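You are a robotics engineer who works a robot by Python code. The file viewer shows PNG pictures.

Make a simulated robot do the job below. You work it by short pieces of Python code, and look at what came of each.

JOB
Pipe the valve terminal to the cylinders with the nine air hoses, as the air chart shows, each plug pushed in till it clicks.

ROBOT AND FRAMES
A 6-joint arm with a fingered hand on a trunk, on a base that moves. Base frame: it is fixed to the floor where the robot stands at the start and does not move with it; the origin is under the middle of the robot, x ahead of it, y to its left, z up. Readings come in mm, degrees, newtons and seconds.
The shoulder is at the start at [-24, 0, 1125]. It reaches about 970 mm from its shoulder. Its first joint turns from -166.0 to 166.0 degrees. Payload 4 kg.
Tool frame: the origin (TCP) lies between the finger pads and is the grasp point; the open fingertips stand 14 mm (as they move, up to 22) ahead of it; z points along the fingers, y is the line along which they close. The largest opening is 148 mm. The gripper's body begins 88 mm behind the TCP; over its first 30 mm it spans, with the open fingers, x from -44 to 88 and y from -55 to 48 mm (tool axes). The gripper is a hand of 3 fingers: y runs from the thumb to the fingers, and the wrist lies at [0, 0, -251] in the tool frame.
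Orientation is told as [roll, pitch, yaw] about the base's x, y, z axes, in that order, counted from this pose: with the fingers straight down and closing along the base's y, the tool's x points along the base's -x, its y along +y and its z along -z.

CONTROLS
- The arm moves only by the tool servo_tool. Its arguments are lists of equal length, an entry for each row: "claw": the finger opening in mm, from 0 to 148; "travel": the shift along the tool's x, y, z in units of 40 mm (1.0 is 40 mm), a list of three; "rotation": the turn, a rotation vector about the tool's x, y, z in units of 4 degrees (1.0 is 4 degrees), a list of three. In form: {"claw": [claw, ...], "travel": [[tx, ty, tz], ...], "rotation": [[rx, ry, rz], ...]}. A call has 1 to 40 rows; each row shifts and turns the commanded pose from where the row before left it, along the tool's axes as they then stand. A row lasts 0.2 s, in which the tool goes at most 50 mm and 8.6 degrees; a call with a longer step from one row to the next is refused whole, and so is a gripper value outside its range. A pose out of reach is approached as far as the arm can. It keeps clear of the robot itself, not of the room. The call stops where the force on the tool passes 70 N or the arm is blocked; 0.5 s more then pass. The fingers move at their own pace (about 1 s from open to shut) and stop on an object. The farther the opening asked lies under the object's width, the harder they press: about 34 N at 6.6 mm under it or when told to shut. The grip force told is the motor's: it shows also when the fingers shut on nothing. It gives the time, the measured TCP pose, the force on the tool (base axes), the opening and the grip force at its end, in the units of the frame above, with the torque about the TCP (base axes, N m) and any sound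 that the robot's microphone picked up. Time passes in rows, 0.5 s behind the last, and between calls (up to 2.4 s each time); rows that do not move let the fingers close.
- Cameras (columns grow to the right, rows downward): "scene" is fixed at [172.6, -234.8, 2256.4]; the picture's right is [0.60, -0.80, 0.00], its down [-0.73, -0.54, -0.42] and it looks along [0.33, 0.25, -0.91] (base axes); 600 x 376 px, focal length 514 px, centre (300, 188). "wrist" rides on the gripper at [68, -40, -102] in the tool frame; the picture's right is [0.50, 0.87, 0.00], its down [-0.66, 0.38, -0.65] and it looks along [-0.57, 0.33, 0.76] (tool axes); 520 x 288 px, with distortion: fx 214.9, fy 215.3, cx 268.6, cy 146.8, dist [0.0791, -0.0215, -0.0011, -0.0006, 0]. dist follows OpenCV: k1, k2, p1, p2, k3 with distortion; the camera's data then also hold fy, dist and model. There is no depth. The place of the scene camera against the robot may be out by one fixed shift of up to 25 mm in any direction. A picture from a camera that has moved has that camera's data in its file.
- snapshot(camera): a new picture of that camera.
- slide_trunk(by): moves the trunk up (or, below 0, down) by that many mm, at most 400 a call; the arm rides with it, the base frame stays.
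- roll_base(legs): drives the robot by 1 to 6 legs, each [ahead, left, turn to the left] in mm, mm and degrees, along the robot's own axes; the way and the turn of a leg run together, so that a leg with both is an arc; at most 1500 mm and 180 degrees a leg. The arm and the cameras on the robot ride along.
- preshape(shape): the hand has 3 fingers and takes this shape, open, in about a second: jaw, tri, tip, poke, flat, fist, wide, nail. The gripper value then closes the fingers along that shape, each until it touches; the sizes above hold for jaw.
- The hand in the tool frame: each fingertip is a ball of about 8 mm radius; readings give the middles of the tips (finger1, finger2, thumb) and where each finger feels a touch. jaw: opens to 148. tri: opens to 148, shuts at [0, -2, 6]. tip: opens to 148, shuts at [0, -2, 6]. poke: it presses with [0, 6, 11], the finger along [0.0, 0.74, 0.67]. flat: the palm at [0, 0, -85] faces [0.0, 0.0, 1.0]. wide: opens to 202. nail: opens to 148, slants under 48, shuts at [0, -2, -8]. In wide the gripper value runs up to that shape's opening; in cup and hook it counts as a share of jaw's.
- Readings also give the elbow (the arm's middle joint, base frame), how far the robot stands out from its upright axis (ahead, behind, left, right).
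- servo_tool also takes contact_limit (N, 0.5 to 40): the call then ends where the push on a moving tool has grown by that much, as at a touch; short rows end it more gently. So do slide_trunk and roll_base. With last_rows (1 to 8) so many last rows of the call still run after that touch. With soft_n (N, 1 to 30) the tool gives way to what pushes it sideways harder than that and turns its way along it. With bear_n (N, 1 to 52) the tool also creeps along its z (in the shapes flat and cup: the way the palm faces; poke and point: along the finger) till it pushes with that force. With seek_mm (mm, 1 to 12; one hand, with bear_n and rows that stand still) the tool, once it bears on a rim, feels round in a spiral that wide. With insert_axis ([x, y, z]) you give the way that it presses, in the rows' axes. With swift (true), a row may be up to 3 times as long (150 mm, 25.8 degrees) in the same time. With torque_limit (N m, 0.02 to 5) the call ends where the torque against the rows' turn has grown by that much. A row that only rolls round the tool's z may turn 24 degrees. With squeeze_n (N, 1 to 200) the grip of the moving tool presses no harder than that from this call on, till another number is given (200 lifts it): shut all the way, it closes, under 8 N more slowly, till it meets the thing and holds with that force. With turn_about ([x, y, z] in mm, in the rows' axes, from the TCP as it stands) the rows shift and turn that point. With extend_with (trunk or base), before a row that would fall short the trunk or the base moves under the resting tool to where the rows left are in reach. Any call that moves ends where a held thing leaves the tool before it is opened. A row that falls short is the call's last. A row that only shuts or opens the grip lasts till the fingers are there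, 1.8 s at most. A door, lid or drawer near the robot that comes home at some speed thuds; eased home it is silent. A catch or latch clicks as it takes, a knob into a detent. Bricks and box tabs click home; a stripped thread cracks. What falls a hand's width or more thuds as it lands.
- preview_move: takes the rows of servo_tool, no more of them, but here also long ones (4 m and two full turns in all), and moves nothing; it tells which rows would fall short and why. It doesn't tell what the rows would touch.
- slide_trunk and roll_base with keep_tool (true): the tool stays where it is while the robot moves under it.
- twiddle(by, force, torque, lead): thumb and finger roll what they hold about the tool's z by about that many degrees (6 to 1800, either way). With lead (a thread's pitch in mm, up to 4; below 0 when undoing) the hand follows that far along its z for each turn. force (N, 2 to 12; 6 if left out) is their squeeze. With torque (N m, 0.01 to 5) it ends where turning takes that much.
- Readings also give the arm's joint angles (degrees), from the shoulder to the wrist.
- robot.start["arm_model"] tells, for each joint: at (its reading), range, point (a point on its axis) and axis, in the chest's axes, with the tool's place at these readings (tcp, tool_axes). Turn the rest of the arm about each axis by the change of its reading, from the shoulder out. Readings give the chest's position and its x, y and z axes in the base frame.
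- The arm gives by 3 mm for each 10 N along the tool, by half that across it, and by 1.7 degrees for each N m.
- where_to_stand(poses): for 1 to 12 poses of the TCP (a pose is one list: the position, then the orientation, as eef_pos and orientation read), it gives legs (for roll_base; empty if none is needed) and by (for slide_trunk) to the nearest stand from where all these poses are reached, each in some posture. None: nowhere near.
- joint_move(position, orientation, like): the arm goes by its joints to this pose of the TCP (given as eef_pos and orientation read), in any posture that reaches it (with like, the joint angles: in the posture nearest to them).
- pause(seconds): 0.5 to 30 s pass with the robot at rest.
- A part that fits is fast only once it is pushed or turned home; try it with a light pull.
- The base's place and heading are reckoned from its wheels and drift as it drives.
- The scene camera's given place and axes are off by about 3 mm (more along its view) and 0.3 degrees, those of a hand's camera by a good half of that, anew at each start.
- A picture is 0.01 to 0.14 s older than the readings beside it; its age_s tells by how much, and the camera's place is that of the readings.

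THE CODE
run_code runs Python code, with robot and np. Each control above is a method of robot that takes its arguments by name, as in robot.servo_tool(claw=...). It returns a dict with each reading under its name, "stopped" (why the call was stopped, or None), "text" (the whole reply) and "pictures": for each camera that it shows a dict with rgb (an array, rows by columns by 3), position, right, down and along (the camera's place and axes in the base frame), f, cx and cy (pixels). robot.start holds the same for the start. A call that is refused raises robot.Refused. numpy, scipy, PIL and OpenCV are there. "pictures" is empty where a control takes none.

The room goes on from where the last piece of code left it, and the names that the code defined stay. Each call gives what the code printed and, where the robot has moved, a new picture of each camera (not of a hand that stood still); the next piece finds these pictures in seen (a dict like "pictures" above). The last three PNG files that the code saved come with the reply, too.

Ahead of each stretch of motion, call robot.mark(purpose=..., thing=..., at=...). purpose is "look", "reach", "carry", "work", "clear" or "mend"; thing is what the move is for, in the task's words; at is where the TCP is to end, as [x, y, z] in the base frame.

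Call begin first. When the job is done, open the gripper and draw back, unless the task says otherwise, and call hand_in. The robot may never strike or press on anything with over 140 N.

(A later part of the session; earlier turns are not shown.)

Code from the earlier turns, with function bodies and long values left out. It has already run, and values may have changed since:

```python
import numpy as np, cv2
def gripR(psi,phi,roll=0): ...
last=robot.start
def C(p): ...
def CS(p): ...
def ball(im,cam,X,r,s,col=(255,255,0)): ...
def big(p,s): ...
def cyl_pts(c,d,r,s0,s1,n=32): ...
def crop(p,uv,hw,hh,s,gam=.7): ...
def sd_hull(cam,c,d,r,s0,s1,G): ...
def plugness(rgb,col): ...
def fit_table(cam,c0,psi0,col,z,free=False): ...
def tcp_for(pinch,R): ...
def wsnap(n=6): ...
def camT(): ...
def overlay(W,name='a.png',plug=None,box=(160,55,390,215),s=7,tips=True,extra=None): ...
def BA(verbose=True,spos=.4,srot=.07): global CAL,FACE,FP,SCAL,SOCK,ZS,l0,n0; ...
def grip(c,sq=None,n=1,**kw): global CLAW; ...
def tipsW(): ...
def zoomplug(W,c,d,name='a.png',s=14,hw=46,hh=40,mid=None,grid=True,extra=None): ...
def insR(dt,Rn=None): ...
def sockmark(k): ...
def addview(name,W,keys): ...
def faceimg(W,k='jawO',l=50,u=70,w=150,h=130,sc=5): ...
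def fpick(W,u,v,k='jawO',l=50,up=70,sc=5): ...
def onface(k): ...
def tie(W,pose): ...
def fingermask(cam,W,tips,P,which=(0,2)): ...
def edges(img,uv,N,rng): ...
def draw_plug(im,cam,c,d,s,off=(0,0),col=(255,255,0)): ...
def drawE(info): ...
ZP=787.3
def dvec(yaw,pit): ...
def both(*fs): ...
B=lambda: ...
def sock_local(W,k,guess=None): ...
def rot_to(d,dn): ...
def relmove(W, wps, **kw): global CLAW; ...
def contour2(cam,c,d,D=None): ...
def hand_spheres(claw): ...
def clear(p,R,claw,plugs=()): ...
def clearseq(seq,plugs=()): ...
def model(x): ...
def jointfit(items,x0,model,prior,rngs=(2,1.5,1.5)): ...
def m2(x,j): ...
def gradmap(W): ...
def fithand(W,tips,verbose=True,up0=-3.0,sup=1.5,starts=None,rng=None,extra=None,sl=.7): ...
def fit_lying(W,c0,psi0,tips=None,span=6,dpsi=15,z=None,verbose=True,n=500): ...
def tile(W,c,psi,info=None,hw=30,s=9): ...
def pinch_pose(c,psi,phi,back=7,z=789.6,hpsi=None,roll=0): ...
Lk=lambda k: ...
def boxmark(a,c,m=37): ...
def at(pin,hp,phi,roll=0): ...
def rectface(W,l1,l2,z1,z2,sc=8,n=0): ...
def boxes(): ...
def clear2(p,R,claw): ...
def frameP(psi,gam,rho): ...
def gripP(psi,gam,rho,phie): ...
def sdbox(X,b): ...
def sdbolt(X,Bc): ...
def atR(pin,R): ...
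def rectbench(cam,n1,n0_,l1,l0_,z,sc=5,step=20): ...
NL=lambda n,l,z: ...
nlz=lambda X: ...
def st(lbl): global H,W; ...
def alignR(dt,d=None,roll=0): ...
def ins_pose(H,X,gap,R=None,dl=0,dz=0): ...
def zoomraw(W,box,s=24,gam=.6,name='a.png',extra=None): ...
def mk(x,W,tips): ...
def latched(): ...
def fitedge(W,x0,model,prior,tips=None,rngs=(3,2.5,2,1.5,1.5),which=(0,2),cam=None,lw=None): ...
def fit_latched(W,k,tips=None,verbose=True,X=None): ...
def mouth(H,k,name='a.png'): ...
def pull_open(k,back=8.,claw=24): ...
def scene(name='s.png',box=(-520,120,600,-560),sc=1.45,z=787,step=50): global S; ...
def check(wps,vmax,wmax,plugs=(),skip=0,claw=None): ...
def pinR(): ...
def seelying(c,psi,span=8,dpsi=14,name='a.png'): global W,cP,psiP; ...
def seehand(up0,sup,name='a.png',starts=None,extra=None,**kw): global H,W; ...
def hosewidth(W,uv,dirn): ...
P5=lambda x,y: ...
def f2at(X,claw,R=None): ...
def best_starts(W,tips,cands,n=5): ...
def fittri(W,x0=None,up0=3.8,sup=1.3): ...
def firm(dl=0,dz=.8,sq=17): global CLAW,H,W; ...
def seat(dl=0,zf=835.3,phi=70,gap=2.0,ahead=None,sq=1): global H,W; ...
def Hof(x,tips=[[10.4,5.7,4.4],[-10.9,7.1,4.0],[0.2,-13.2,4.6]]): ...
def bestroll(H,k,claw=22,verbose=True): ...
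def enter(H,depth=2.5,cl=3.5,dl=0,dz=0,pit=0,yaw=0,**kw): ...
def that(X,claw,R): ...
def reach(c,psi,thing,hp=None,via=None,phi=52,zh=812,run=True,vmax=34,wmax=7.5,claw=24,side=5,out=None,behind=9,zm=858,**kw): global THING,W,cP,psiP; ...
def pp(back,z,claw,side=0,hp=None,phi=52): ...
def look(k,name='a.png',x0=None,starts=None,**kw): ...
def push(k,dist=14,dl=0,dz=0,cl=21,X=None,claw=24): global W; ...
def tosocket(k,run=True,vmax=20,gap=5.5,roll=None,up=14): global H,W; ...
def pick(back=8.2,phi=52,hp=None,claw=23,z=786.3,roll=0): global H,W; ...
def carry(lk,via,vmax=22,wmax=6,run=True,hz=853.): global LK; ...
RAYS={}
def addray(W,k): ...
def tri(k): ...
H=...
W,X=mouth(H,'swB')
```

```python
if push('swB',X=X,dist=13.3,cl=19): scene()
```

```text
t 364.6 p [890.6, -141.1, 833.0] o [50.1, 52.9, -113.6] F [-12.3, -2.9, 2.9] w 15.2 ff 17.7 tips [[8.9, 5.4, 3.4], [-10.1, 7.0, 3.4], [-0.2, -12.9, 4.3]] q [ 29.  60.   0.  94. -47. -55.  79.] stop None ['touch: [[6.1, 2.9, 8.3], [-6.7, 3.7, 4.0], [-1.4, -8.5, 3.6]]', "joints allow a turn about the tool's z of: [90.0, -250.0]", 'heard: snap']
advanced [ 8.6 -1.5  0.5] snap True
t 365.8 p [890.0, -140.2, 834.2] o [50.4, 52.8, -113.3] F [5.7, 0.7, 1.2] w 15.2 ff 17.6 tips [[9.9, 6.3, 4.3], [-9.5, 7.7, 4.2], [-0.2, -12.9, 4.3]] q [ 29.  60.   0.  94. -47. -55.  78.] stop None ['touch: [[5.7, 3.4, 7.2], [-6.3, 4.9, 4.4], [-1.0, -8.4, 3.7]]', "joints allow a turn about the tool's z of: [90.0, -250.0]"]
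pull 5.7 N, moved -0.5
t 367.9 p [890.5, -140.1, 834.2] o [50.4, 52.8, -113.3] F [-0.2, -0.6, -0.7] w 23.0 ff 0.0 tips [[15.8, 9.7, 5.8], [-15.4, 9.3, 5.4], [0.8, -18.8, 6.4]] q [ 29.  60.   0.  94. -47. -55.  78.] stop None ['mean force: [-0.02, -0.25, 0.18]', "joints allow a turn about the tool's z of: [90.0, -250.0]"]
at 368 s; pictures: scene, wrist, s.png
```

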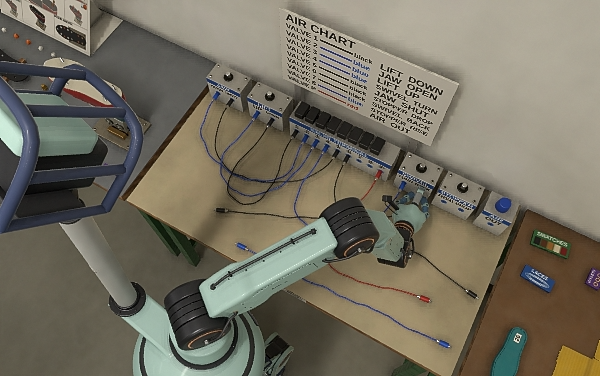

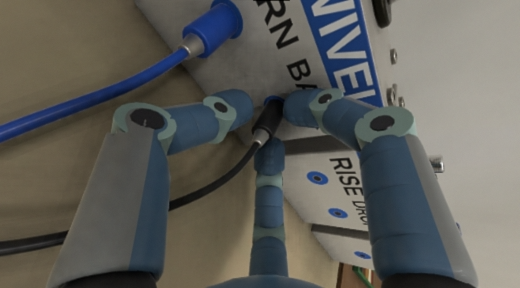

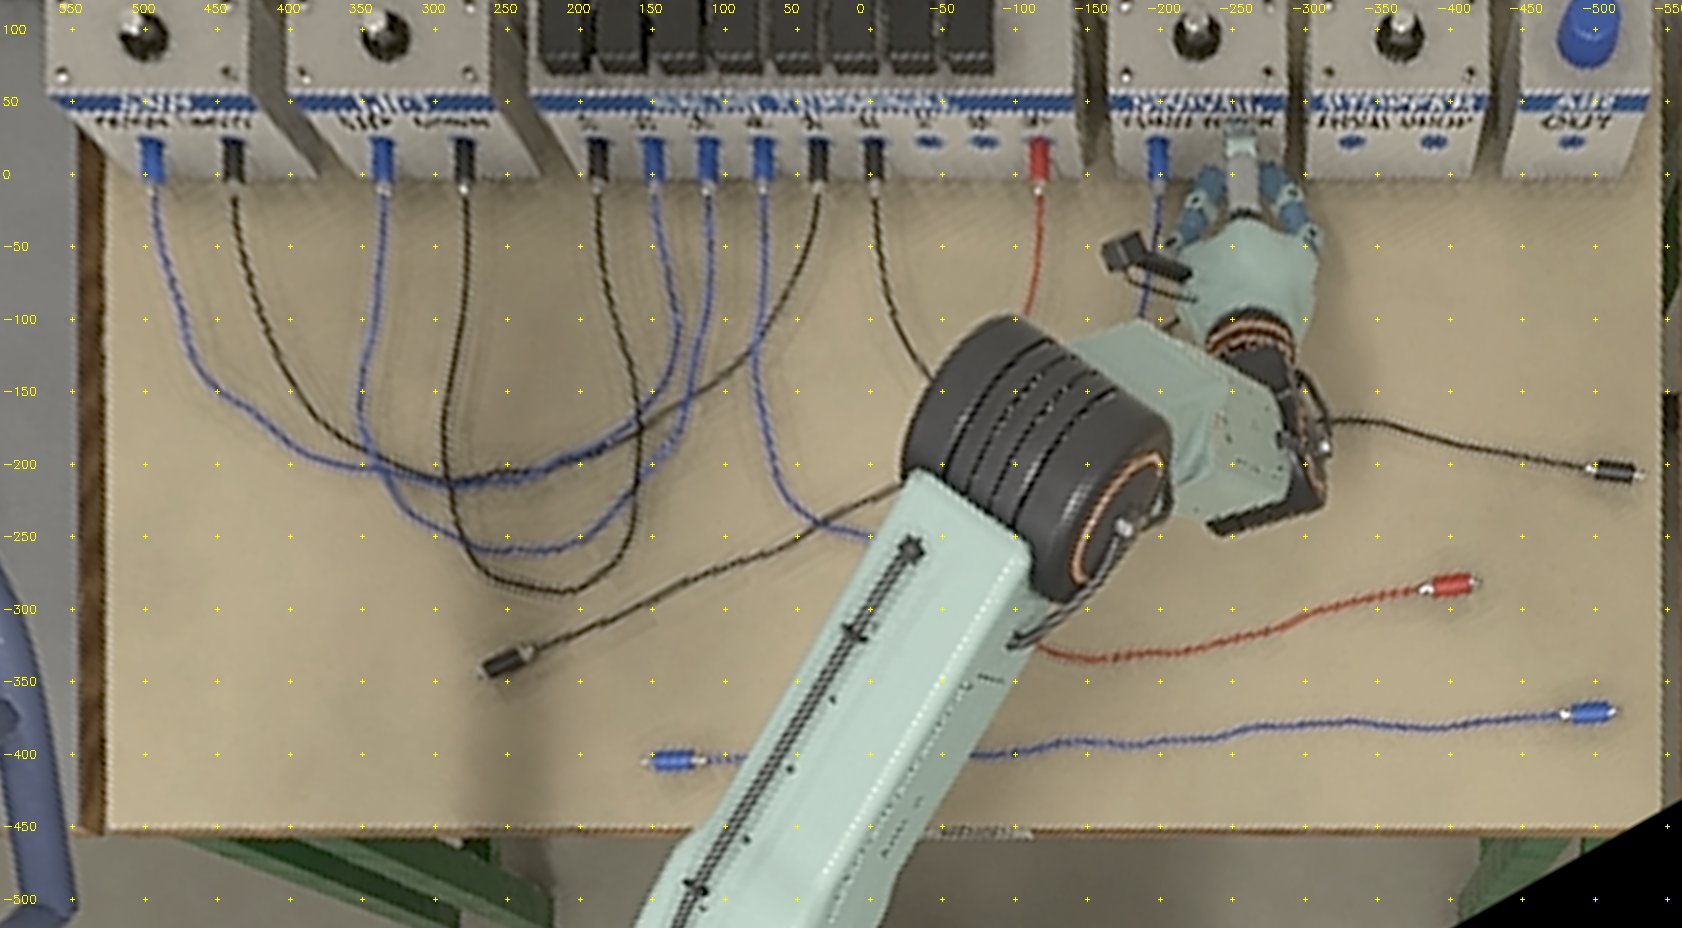

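```python
for k in ('stR','stD','out'): addray(wsnap(8),k)
kw=dict(vmax=32)
if reach(NL(-205,-513,ZP),-89,'black hose plug for STOPPER DROP',run=False,**kw): reach(NL(-205,-513,ZP),-89,'black hose plug for STOPPER DROP',**kw)
```

```text
path rows 16 ikerr 0.0 j5max -35 dq 13 q end [ 28.  61.  75.  97. -41.  10.] box (19.5, 'f10', 0) table (20.1, 'th0', 14) plugs (11.7, 'th0', 0) OK
path rows 16 ikerr 0.0 j5max -35 dq 13 q end [ 28.  61.  75.  97. -41.  10.] box (19.5, 'f10', 0) table (20.1, 'th0', 14) plugs (11.7, 'th0', 0) OK
t 371.5 p [744.0, -409.0, 820.8] o [32.6, 43.0, 134.1] F [0.2, 0.6, -0.2] w 23.0 ff 0.0 tips [[16.5, 9.9, 5.1], [-16.7, 10.3, 5.7], [0.8, -18.8, 6.4]] q [ 28.  61.   0.  76.  97. -41.  11.] stop None ["joints allow a turn about the tool's z of: [160.0, -180.0]"]
  err [-3.6  2.  -0. ] [ 0.  0. -0.] rows 16
lying [ 741.8 -420.4  -90.3] sd [0.1 0.1 0.5] score 41.3 from face 205.4
nlz [-205.4 -513.2  787.3] diff to guess [-0.4 -0.2  0. ] -1.3
at 372 s; pictures: scene, wrist, a.png
```

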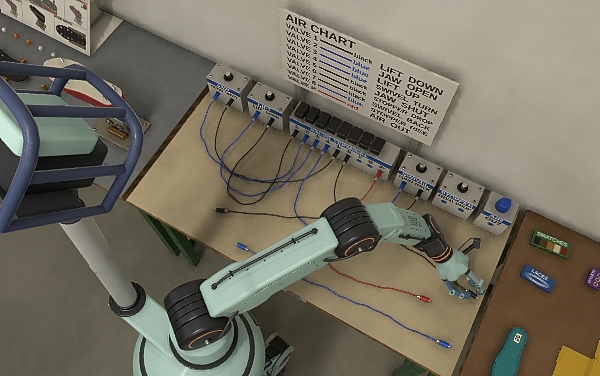

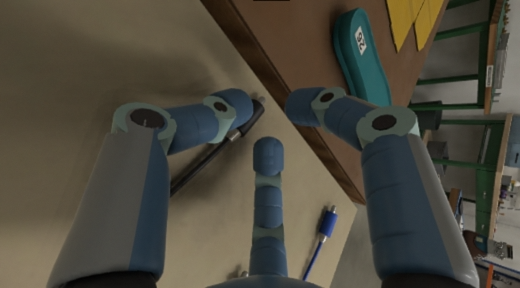

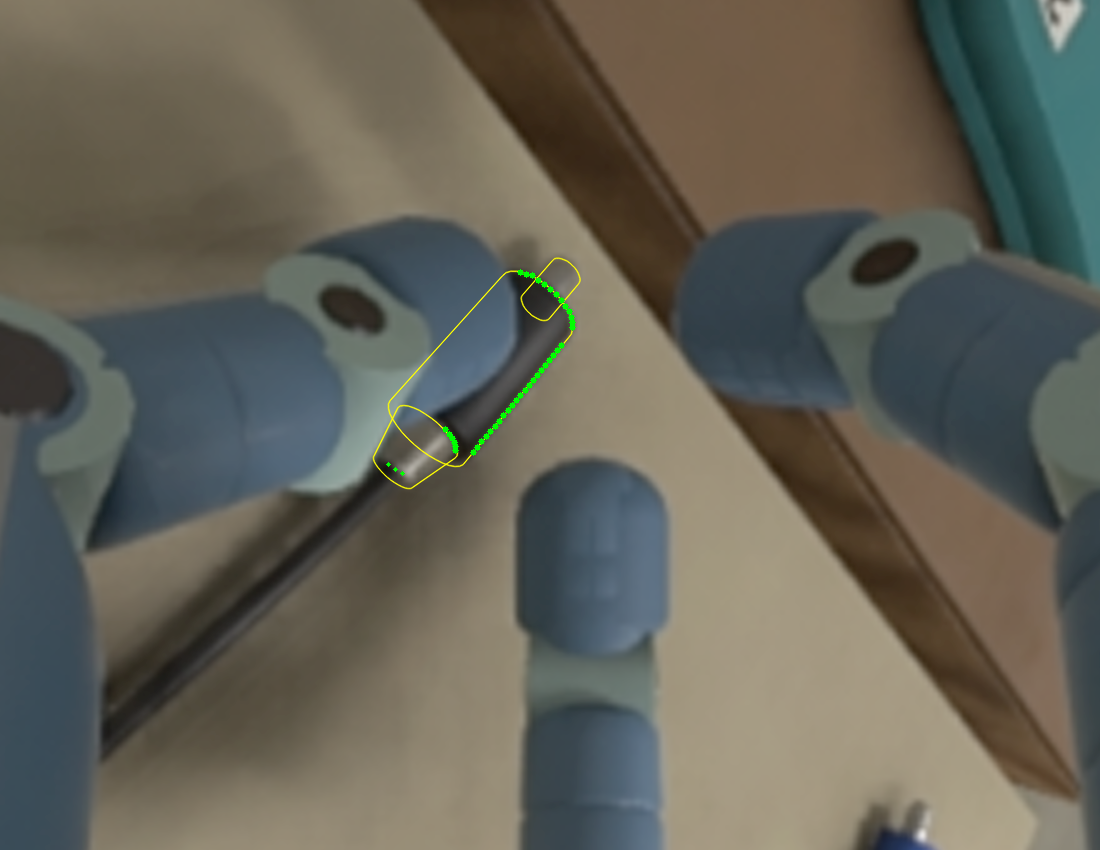

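```python
pick(back=7.8)
```

```text
box (np.float64(107.0), 'cam') plugs (np.float64(132.3), 'wrist')
t 373.0 p [742.4, -415.3, 798.7] o [32.7, 43.3, 132.8] F [1.4, 0.6, 8.8] w 23.5 ff 0.1 tips [[16.5, 9.9, 5.1], [-16.7, 11.6, 6.1], [0.1, -17.6, 4.9]] q [ 28.  64.   0.  73.  97. -41.  12.] stop None ['touch: [-, [-24.4, 10.0, 11.1], [-5.3, -18.8, 13.3]]', "joints allow a turn about the tool's z of: [160.0, -180.0]"]
t 373.7 p [743.1, -415.7, 797.6] o [32.5, 43.2, 132.9] F [2.0, -0.4, 4.1] w 19.2 ff 4.2 tips [[10.5, 6.9, 2.7], [-13.4, 8.5, 4.6], [0.0, -14.0, 4.5]] q [ 28.  65.   0.  73.  97. -41.  12.] stop None ['mean force: [1.7, 0.74, 6.48]', 'touch: [-, [-9.1, 2.7, 4.5], [-4.1, -13.0, 11.3]]', "joints allow a turn about the tool's z of: [160.0, -180.0]"]
hand fit [ahead,left,up,yaw,pitch] [ 6.   0.1 -1.6  0.3  1.8] sd [0.5 0.6 0.8 0.8 0.9] score 30.3
  plug [-205.5 -513.3  787.2] yaw,pitch [-97.4  -1.1] nose [-208.2 -534.4  786.8] pair  [-217.3 -506.   788.9] [-191.4 -509.7  789.3]
crop off (218, 77) scale 7
at 374 s; pictures: scene, wrist, a.png
```

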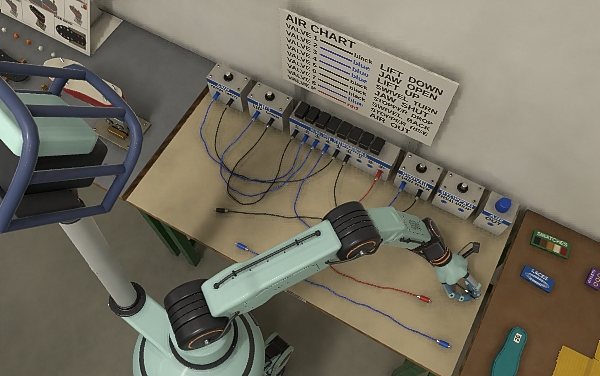

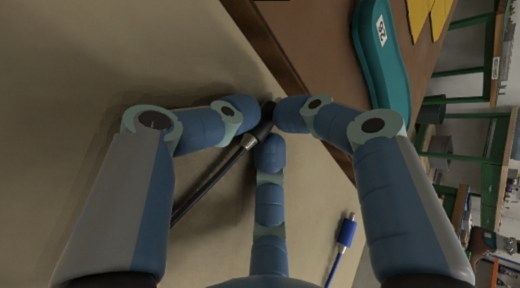

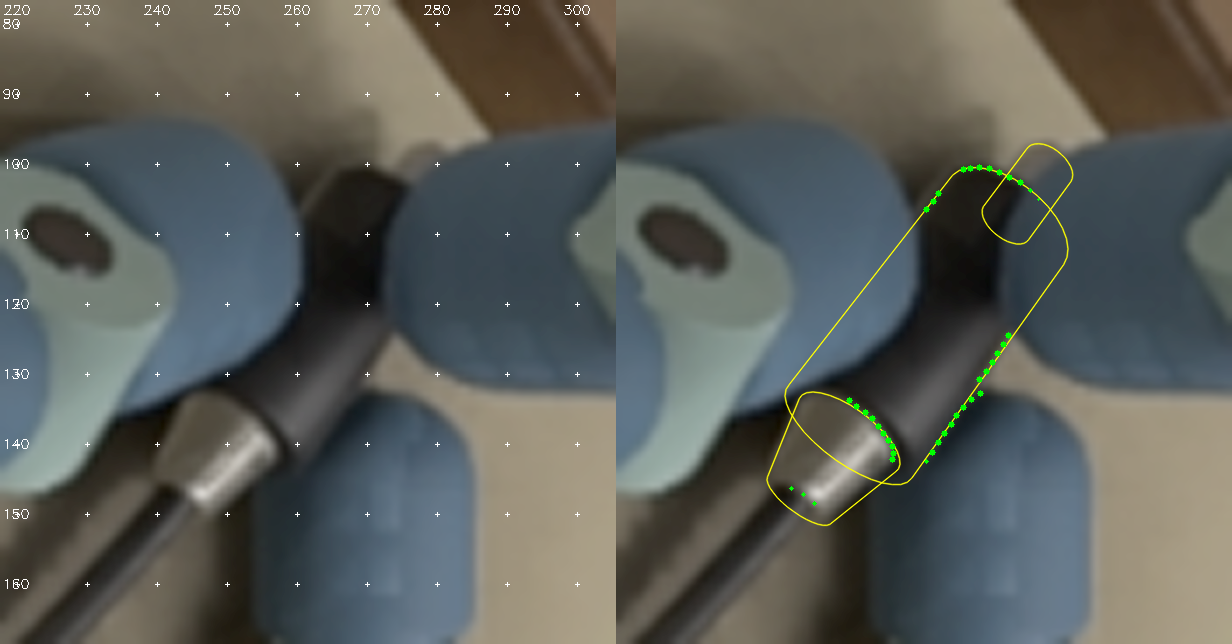

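```python
carry('swB',via=[atR(NL(-176,-474,822),gripR(-73,53)),atR(NL(-112,-385,846),gripR(-41,56)),atR(NL(-56,-288,858),gripR(-5,60))],vmax=21); scene()
```

```text
path rows 19 ikerr 0.0 j5max -33 dq 10 q end [ 29.  52. 100. -48. -48.  81.] box (16.3, 'f10', 18) table (10.3, 'f20', 0) plugs (12.3, 'th0', 17) OK
t 378.0 p [874.4, -142.6, 859.1] o [42.7, 50.0, -121.7] F [0.8, -0.6, -0.1] w 17.7 ff 3.2 tips [[10.2, 5.9, 4.2], [-12.6, 8.5, 5.9], [-0.6, -15.2, 4.7]] q [ 29.  52.   0. 100. -48. -48.  81.] stop None ['touch: [-, [-10.2, 2.4, 6.0], [-3.5, -9.8, 5.8]]', "joints allow a turn about the tool's z of: [90.0, -250.0]"]
  err [-0.8 -0.1 -2.6] [ 0.3  0.2 -0.2] rows 19
hand fit [ahead,left,up,yaw,pitch] [ 6.5  0.1 -2.5  5.1  5.5] sd [0.4 0.5 0.7 0.9 1. ] score 28.6
  plug [ -30.  -254.5  849.7] yaw,pitch [ 5.4 12.3] nose [  -9.3 -252.5  854.2] pair  [ -35.7 -268.7  850.4] [ -37.6 -242.2  849.8]
crop off (217, 74) scale 7
at 378 s; pictures: scene, wrist, a.png, s.png
```

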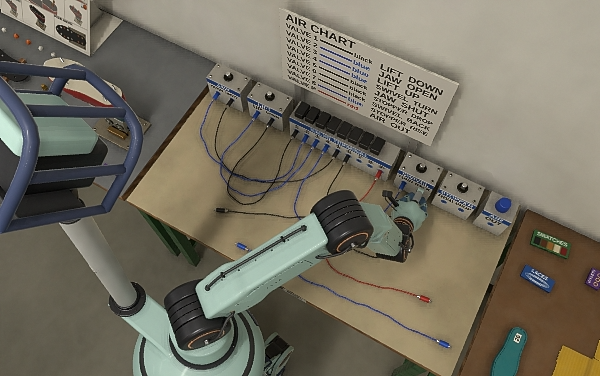

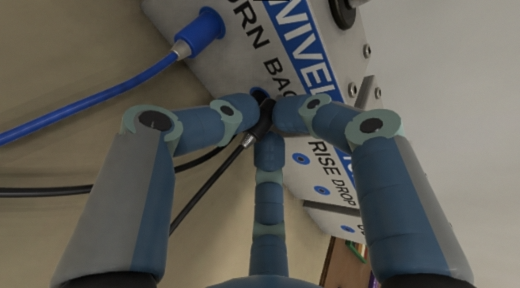

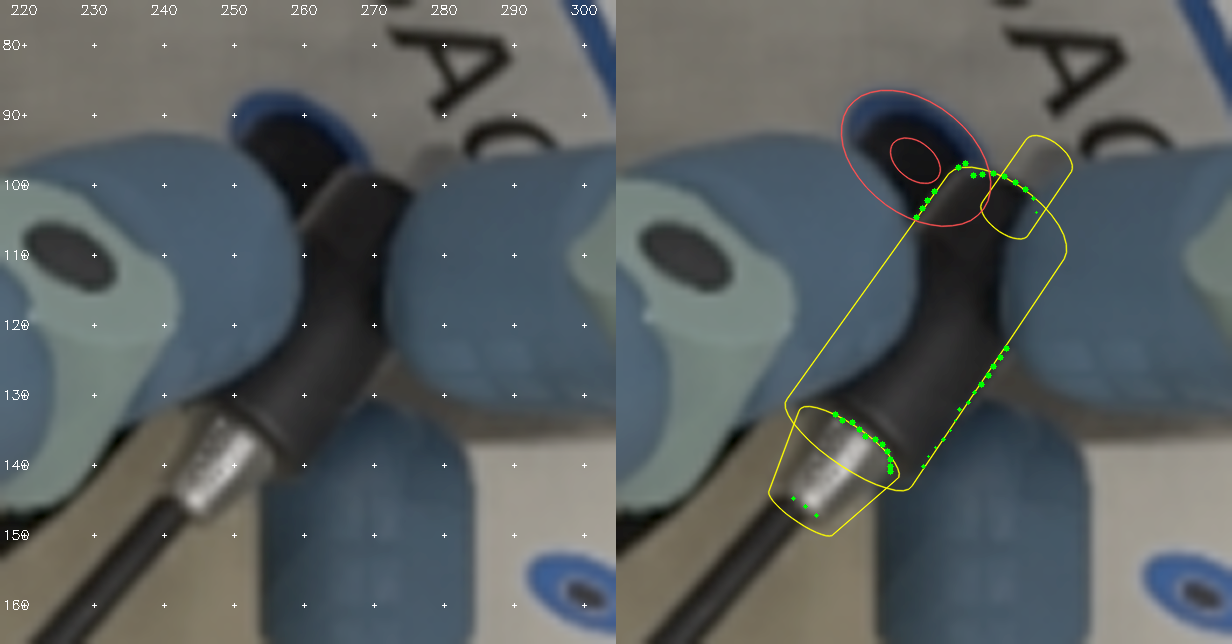

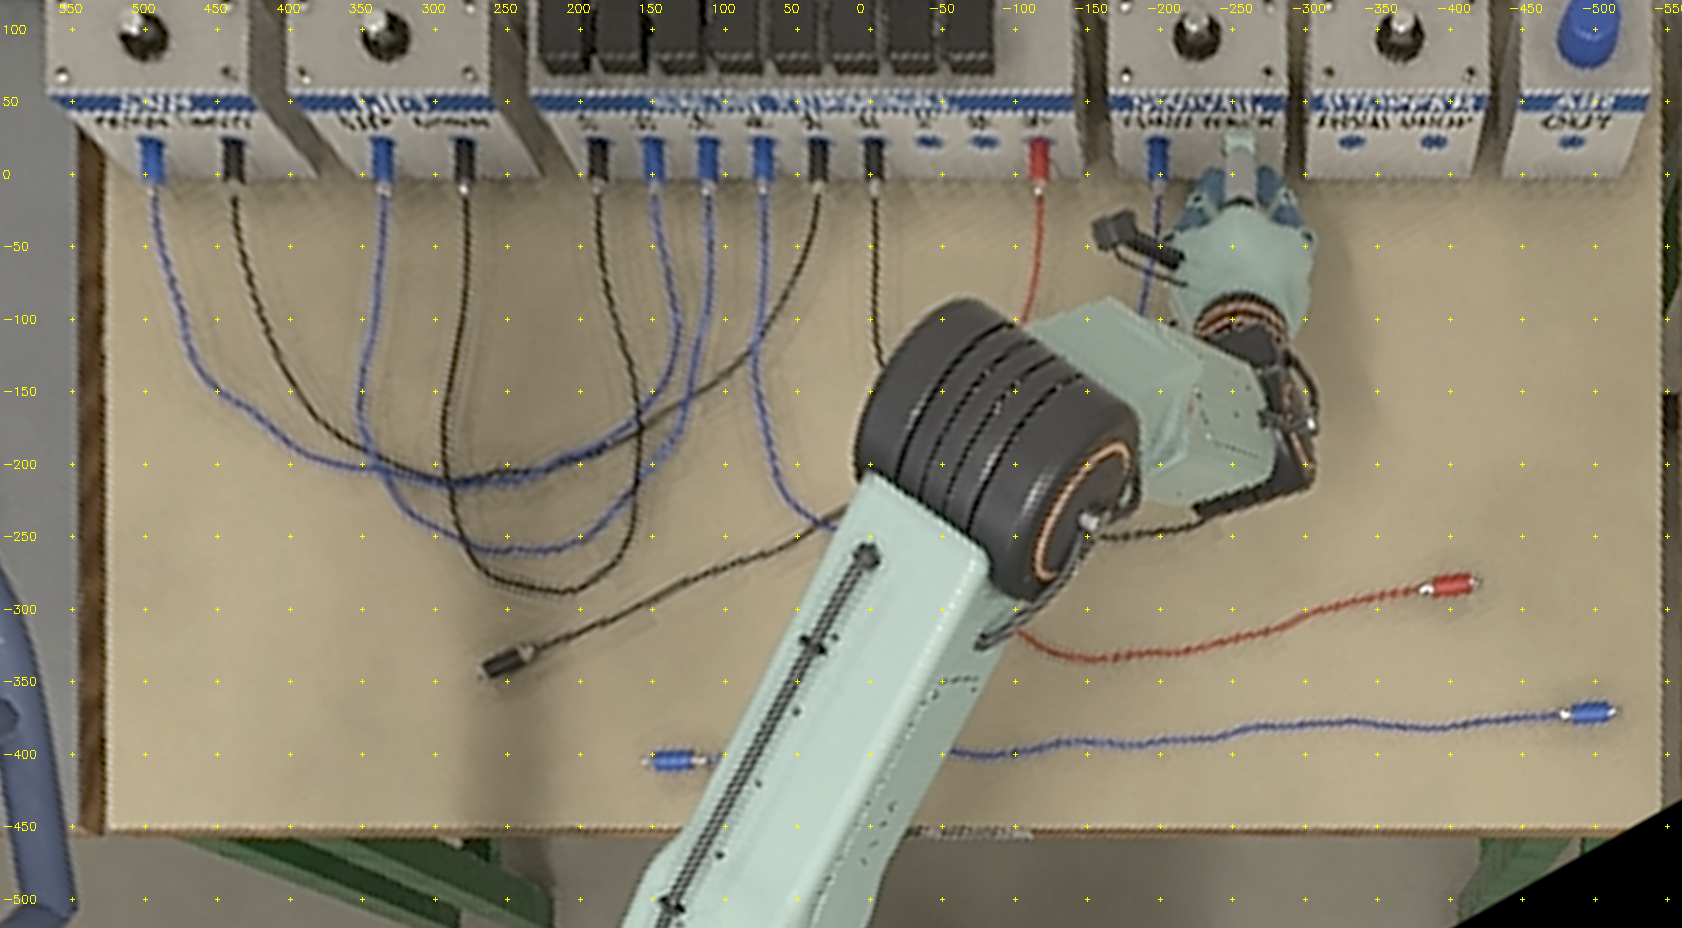

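```python
pz=seat(dl=0.1,ahead=7,zf=835.3)
```

```text
t 379.8 p [879.1, -139.7, 845.1] o [53.8, 54.2, -115.1] F [0.4, -0.2, 1.0] w 17.0 ff 0.8 tips [[12.5, 7.4, 5.8], [-13.8, 7.4, 4.5], [-0.6, -15.2, 4.7]] q [ 28.  58.   0.  99. -39. -59.  74.] stop None ['touch: [[7.4, 4.6, 9.6], [-9.0, 2.6, 4.4], -]', "joints allow a turn about the tool's z of: [100.0, -240.0]"]
hand fit [ahead,left,up,yaw,pitch] [ 6.6  0.2  4.9  4.9 -1.5] sd [0.4 0.4 0.5 0.6 0.7] score 36.2
  plug [ -26.6 -253.1  841.8] yaw,pitch [ 3.3 13.3] nose [  -5.9 -251.9  846.7] pair  [ -31.8 -266.2  835.8] [ -30.8 -240.   835.8]
crop off (223, 75) scale 7
pair height 835.8
at 380 s; pictures: scene, wrist, a.png
```

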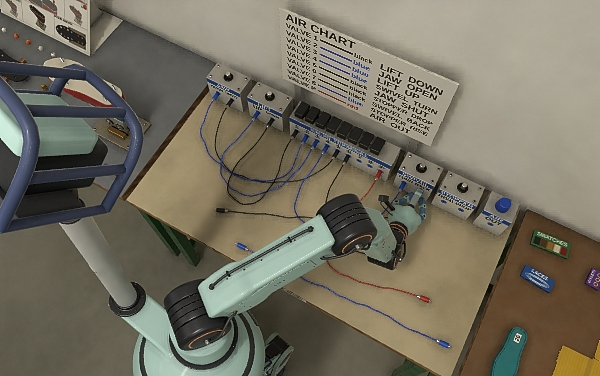

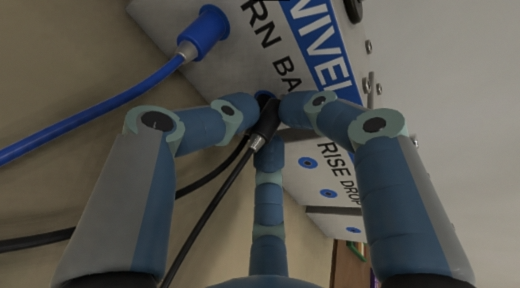

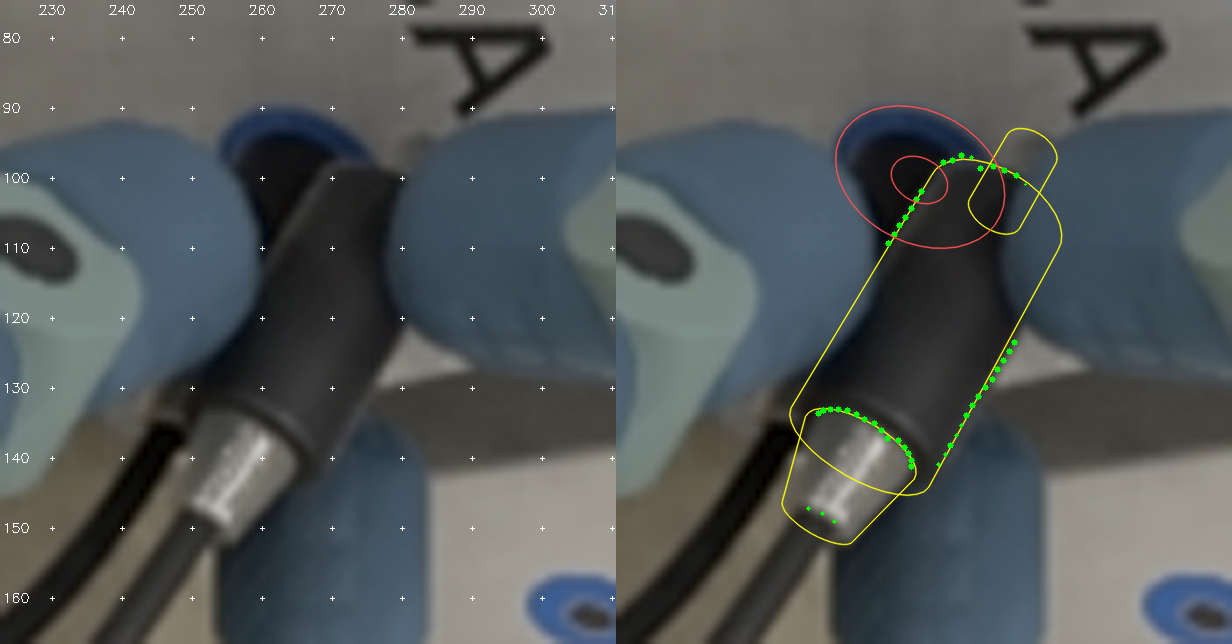

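```python
firm(dz=.5,dl=-.5)
for k in ('stR','stD','out'): X,n=addray(W,k); print(k,(X-SOCK[k])@B(),n,(tri(k)-SOCK[k])@B())
tosocket('stD',run=False,vmax=19)
```

```text
t 380.7 p [879.6, -140.2, 845.1] o [53.9, 54.2, -115.2] F [0.5, 0.3, 0.8] w 16.7 ff 12.2 tips [[11.6, 6.2, 3.9], [-11.4, 7.3, 4.1], [0.1, -12.7, 4.1]] q [ 28.  58.   0.  99. -39. -59.  74.] stop None ['touch: [[5.6, 4.4, 7.4], [-6.2, 2.3, 3.3], [0.0, -8.2, 4.3]]', "joints allow a turn about the tool's z of: [90.0, -240.0]"]
hand fit [ahead,left,up,yaw,pitch] [  5.8   0.3   3.5   4.  -10.5] sd [0.6 0.5 0.5 0.7 0.8] score 29.1
crop off (223, 75) scale 7
stR [ 1.4 -2.3 -0.6] 46 [-0.4 -0.2  0.2]
stD [ 2.7 -5.4 -1.7] 42 [-0.4 -0.1  0.2]
out [-0.  -0.6  0.1] 38 [-2.5  6.1  2.2]
roll 0 plug room 74.8 table 33.3 box -2.0
path rows 10 ikerr 0.0 j5max -50 dq 4 q end [ 38.  65.  77. -61. -50.  93.] box (14.0, 'f10', 8) table (35.6, 'th1', 8) plugs (5.3, 'th0', 0) OK
at 381 s; pictures: scene, wrist, b.png
```

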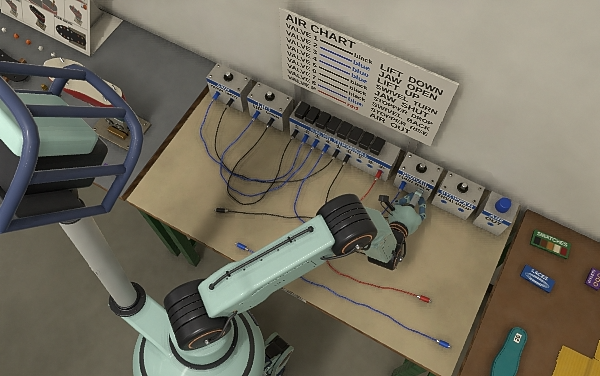

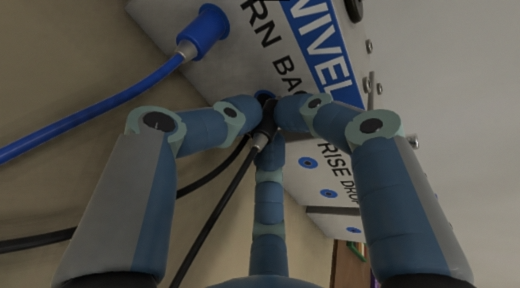

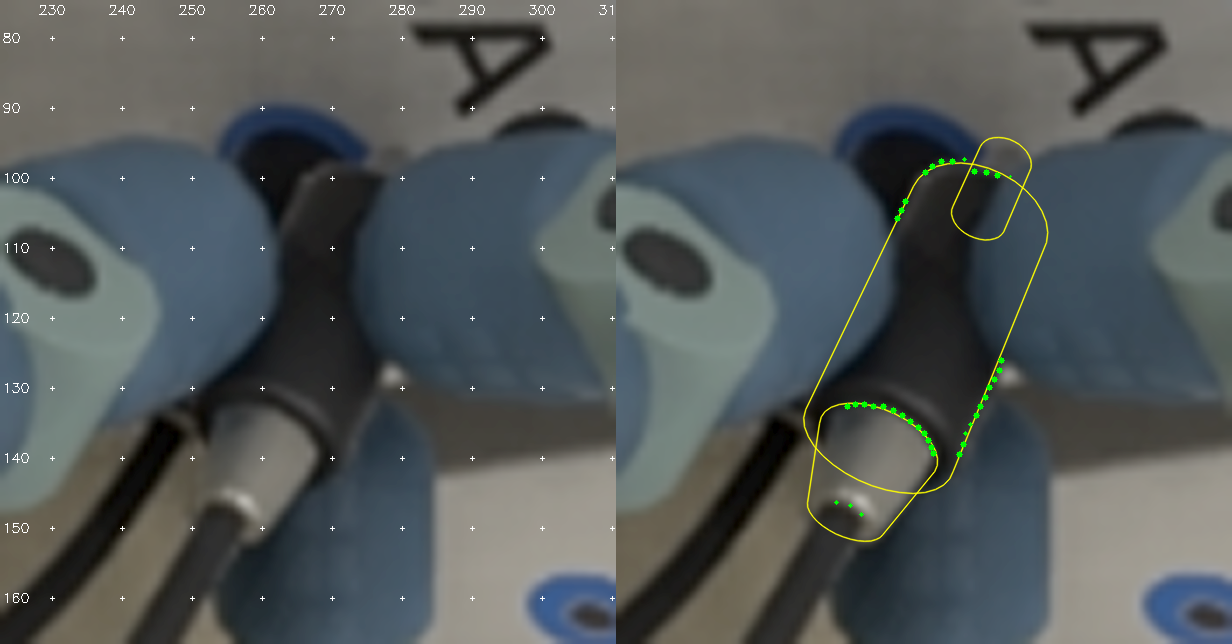

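```python
tosocket('stD',vmax=19)
for k in ('stD','out'):
    X,n=addray(W,k); print(k,(X-SOCK[k])@B(),n,'tri',(tri(k)-SOCK[k])@B() if k in RAYS else None)
```

```text
roll 0 plug room 74.8 table 33.3 box -2.0
path rows 10 ikerr 0.0 j5max -50 dq 4 q end [ 38.  65.  77. -61. -50.  93.] box (14.0, 'f10', 8) table (35.6, 'th1', 8) plugs (5.3, 'th0', 0) OK
t 383.2 p [894.5, -270.9, 834.9] o [48.6, 52.2, -119.3] F [0.6, -0.3, 0.4] w 15.8 ff 11.8 tips [[10.8, 6.7, 3.9], [-10.6, 6.8, 4.7], [-0.2, -14.2, 5.7]] q [ 38.  65.   0.  77. -60. -50.  93.] stop None ['touch: [[5.9, 2.9, 7.2], [-6.9, 1.8, 4.7], [-0.9, -7.5, 4.2]]', "joints allow a turn about the tool's z of: [80.0, -260.0]"]
  err [-0.7 -0.6  1.1] [-0.2 -0.1 -0.3] rows 10
hand fit [ahead,left,up,yaw,pitch] [  4.9  -0.6   3.7   1.5 -11.1] sd [0.9 0.6 0.7 0.7 0.6] score 32.9
crop off (232, 71) scale 9
socket local off [ 0.5 -1.1 -0.3] 29 | nose - socket [-6.2  0.  -0.1] yaw,pitch [-0.3 -0.1]
stD [ 0.5 -1.1 -0.3] 29 tri [-0.  -0.8 -0.1]
out [ 2.2 -4.2 -1.7] 45 tri [ 0.  -0.7  0.2]
at 383 s; pictures: scene, wrist, a.png
```

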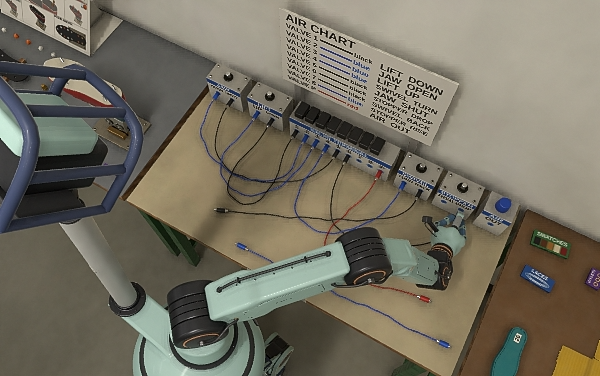

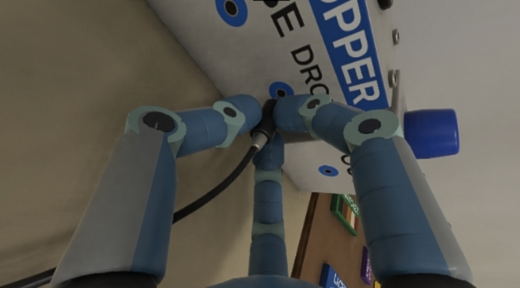

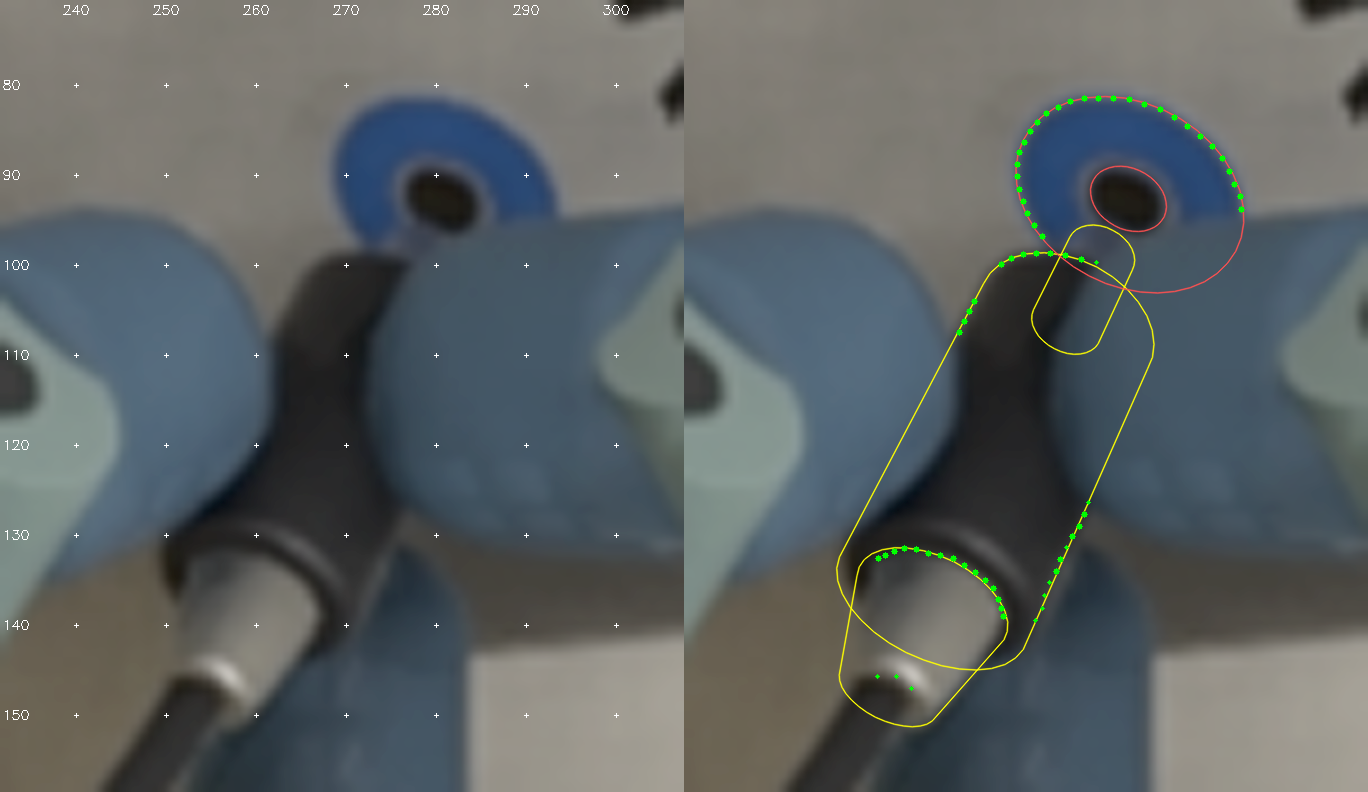

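```python
enter(H,pit=3.3,dl=.2); W,X=mouth(H,'stD')
```

```text
t 384.7 p [902.5, -271.0, 833.7] o [52.6, 54.2, -115.4] F [-3.2, 0.7, 0.5] w 16.6 ff 17.3 tips [[10.8, 6.7, 3.9], [-10.8, 5.9, 4.3], [-0.2, -14.2, 5.7]] q [ 38.  68.   0.  75. -59. -53.  92.] stop None ['touch: [[6.1, 3.0, 6.8], [-7.7, 1.7, 2.2], [-1.1, -8.5, 4.3]]', "joints allow a turn about the tool's z of: [80.0, -260.0]"]
nose-socket (grip assumed unchanged) [1.2 0.  0.1] 21
at 385 s; pictures: scene, wrist, a.png
```

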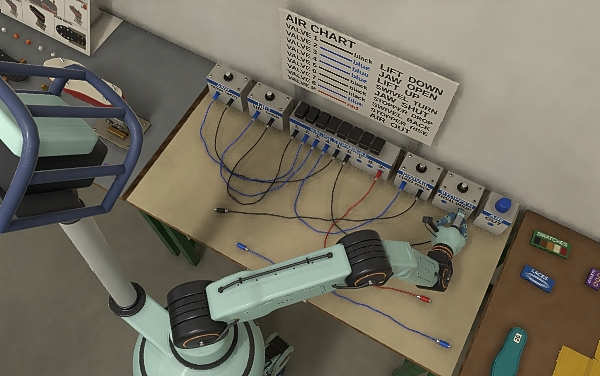

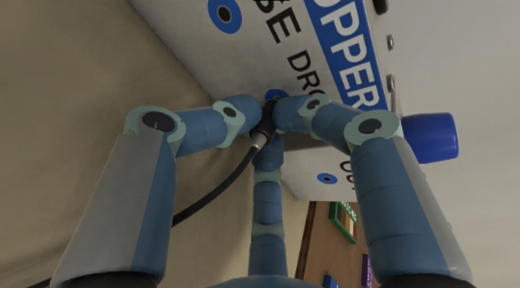

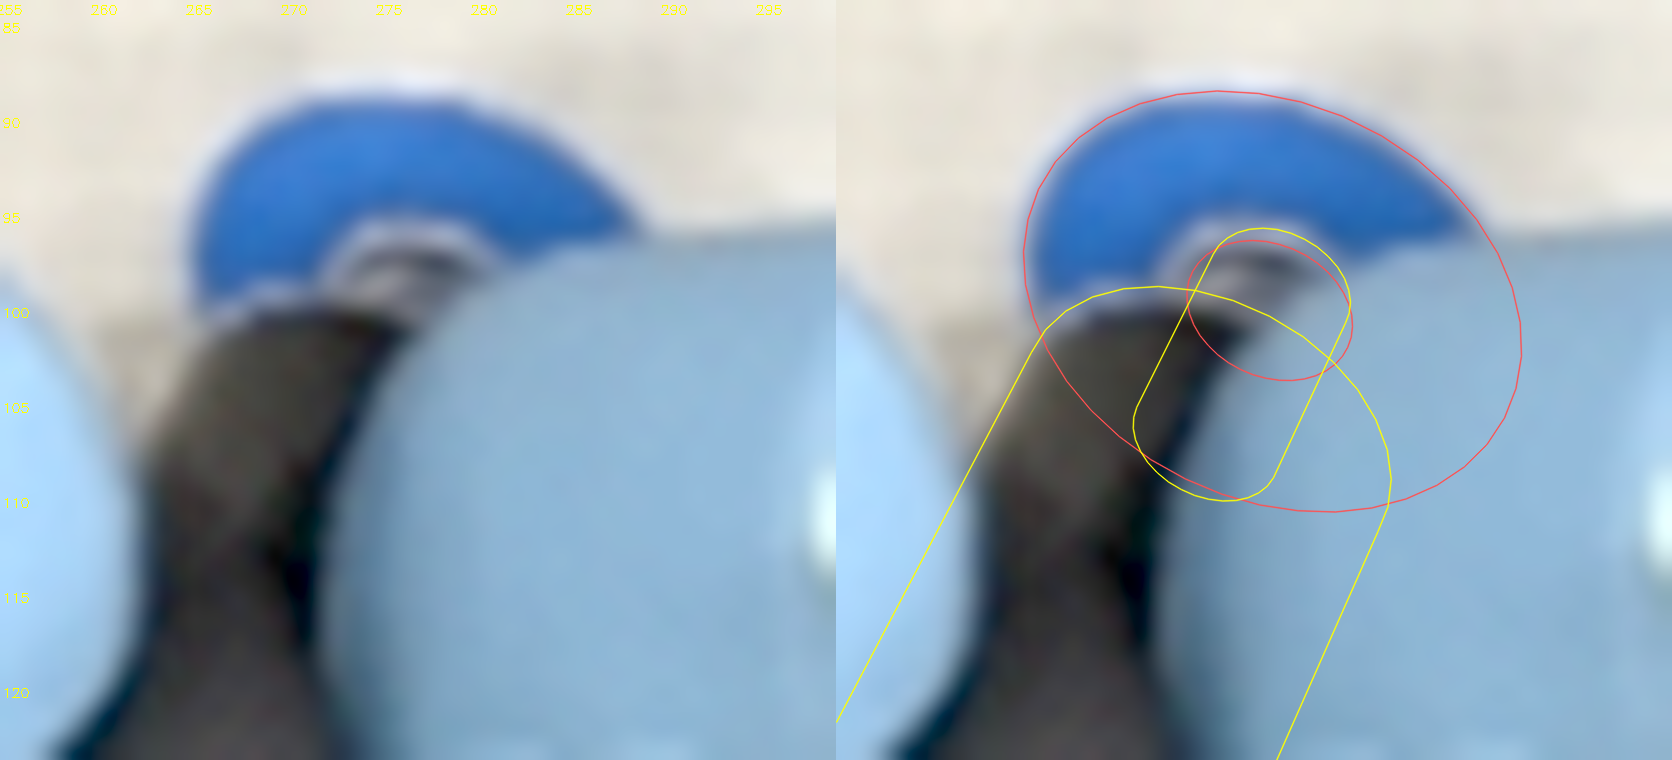

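```python
if push('stD',X=X,dist=12.6,cl=19): scene()
```

```text
t 386.1 p [911.3, -268.8, 833.3] o [52.7, 54.2, -115.4] F [-10.5, -0.4, 1.7] w 16.9 ff 17.1 tips [[9.4, 6.6, 4.2], [-11.7, 5.3, 3.6], [-0.4, -12.7, 4.2]] q [ 38.  68.   0.  73. -59. -52.  93.] stop None ['touch: [[6.1, 2.6, 7.6], [-7.7, 2.4, 2.7], [-0.7, -8.8, 3.7]]', "joints allow a turn about the tool's z of: [80.0, -260.0]", 'heard: snap']
advanced [ 9.   1.  -0.4] snap True
t 387.6 p [910.1, -267.9, 832.3] o [53.1, 54.4, -115.1] F [5.5, 0.6, 2.4] w 16.9 ff 16.2 tips [[10.3, 5.4, 5.0], [-11.3, 6.6, 3.8], [-0.4, -12.7, 4.2]] q [ 38.  68.   0.  73. -59. -52.  92.] stop None ['touch: [[6.3, 4.2, 6.2], [-7.3, 2.9, 2.7], [-0.7, -8.0, 2.5]]', "joints allow a turn about the tool's z of: [80.0, -260.0]"]
pull 5.5 N, moved -1.1
t 389.7 p [910.6, -267.9, 832.4] o [53.1, 54.4, -115.1] F [0.2, -0.4, 0.4] w 24.3 ff 0.0 tips [[15.5, 9.2, 5.4], [-16.1, 8.9, 5.0], [-0.3, -19.7, 5.3]] q [ 38.  68.   0.  73. -59. -52.  92.] stop None ['mean force: [-0.22, -0.25, 0.32]', "joints allow a turn about the tool's z of: [80.0, -260.0]"]
at 390 s; pictures: scene, wrist, s.png
```

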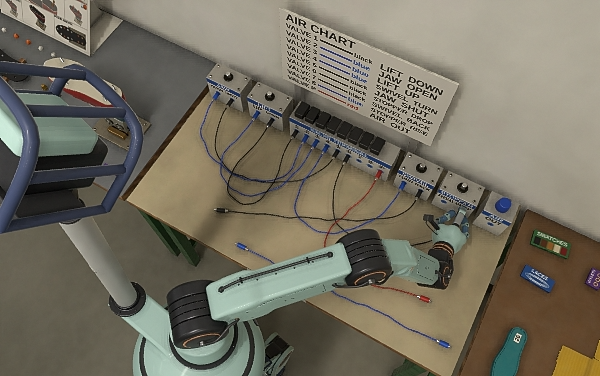

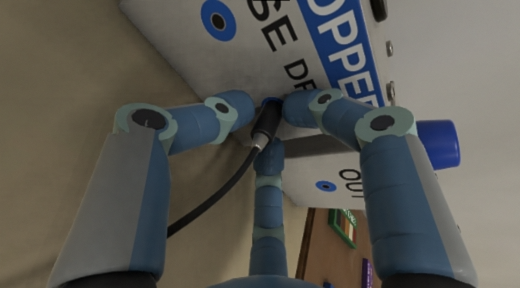

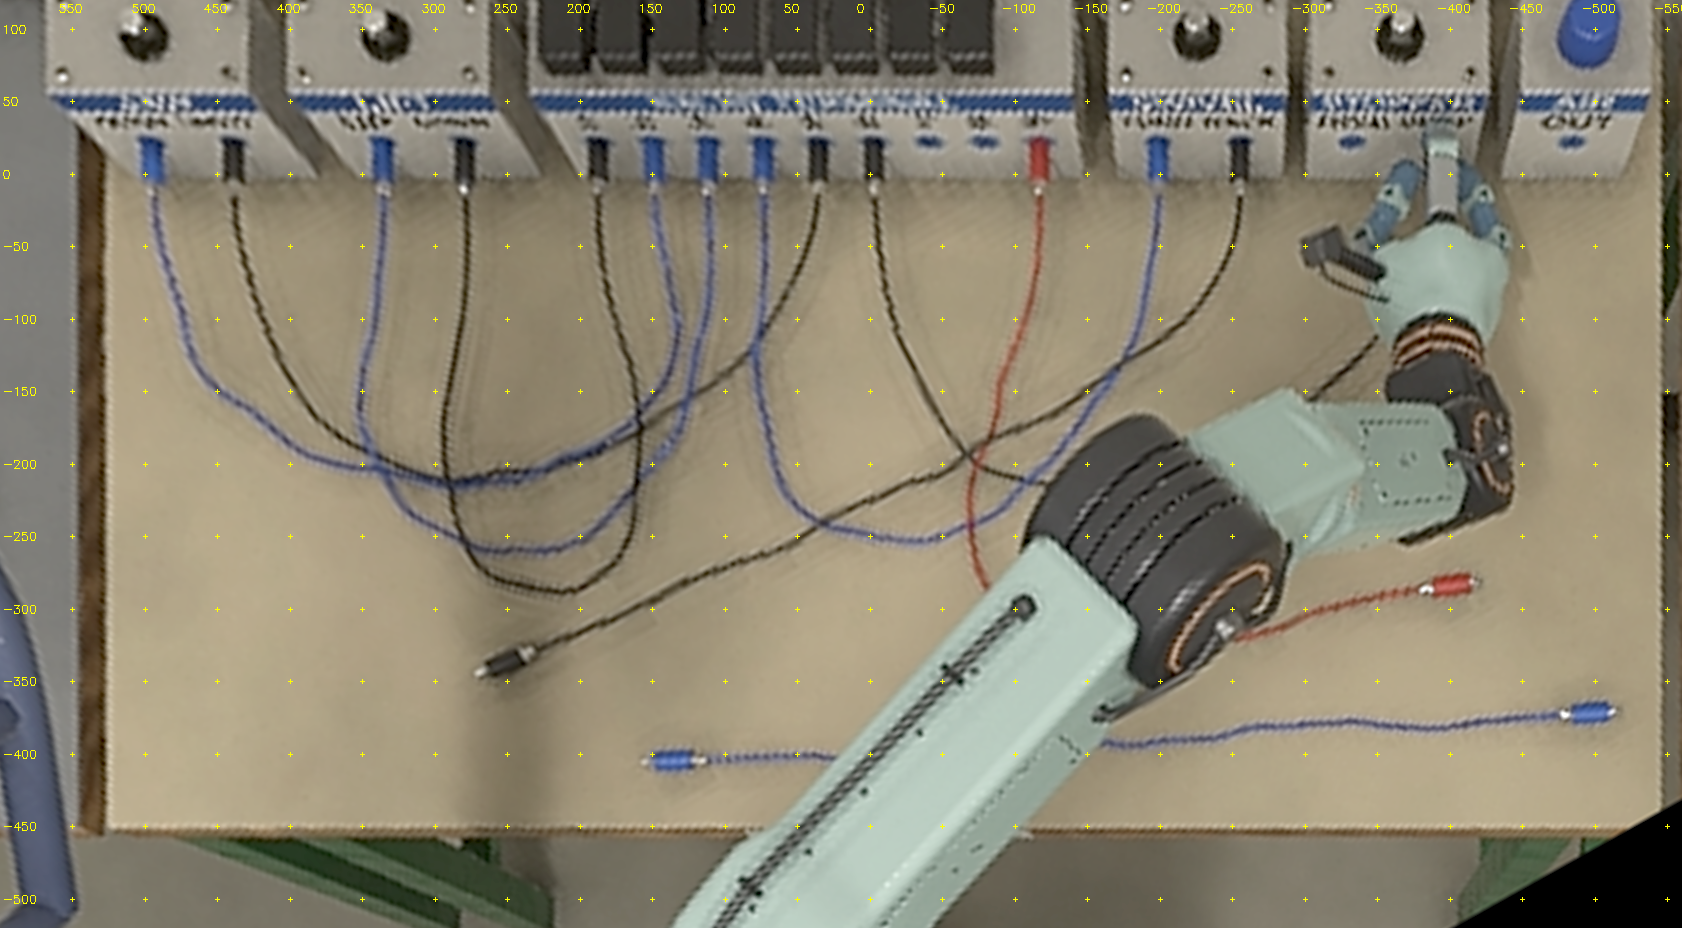

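```python
addray(wsnap(8),'out')
kw=dict(vmax=30)
if reach(NL(-283.5,-401,ZP),-77,'red hose plug for AIR OUT',run=False,**kw): reach(NL(-283.5,-401,ZP),-77,'red hose plug for AIR OUT',**kw)
```

```text
path rows 14 ikerr 0.0 j5max -41 dq 11 q end [ 25.  48. 114.  59. -43.  50.] box (18.6, 'f10', 0) table (20.1, 'th0', 12) plugs (10.7, 'f20', 0) OK
path rows 14 ikerr 0.0 j5max -41 dq 11 q end [ 25.  48. 114.  59. -43.  50.] box (18.6, 'f10', 0) table (20.1, 'th0', 12) plugs (10.7, 'f20', 0) OK
t 393.0 p [651.4, -310.0, 821.8] o [33.2, 43.2, 146.7] F [0.5, -0.4, 0.4] w 23.2 ff 0.0 tips [[18.2, 10.1, 5.8], [-17.6, 10.3, 6.7], [0.5, -19.9, 6.0]] q [ 26.  49.   0. 114.  58. -44.  51.] stop None ["joints allow a turn about the tool's z of: [120.0, -220.0]"]
  err [-1.8 -0.8  1. ] [-0.4  0.1  0.1] rows 14
lying [ 650.  -318.6  -76.2] sd [0.1 0.1 0.5] score 40.7 from face 283.2
nlz [-283.2 -400.4  787.3] diff to guess [0.3 0.6 0. ] 0.8
at 393 s; pictures: scene, wrist, a.png
```

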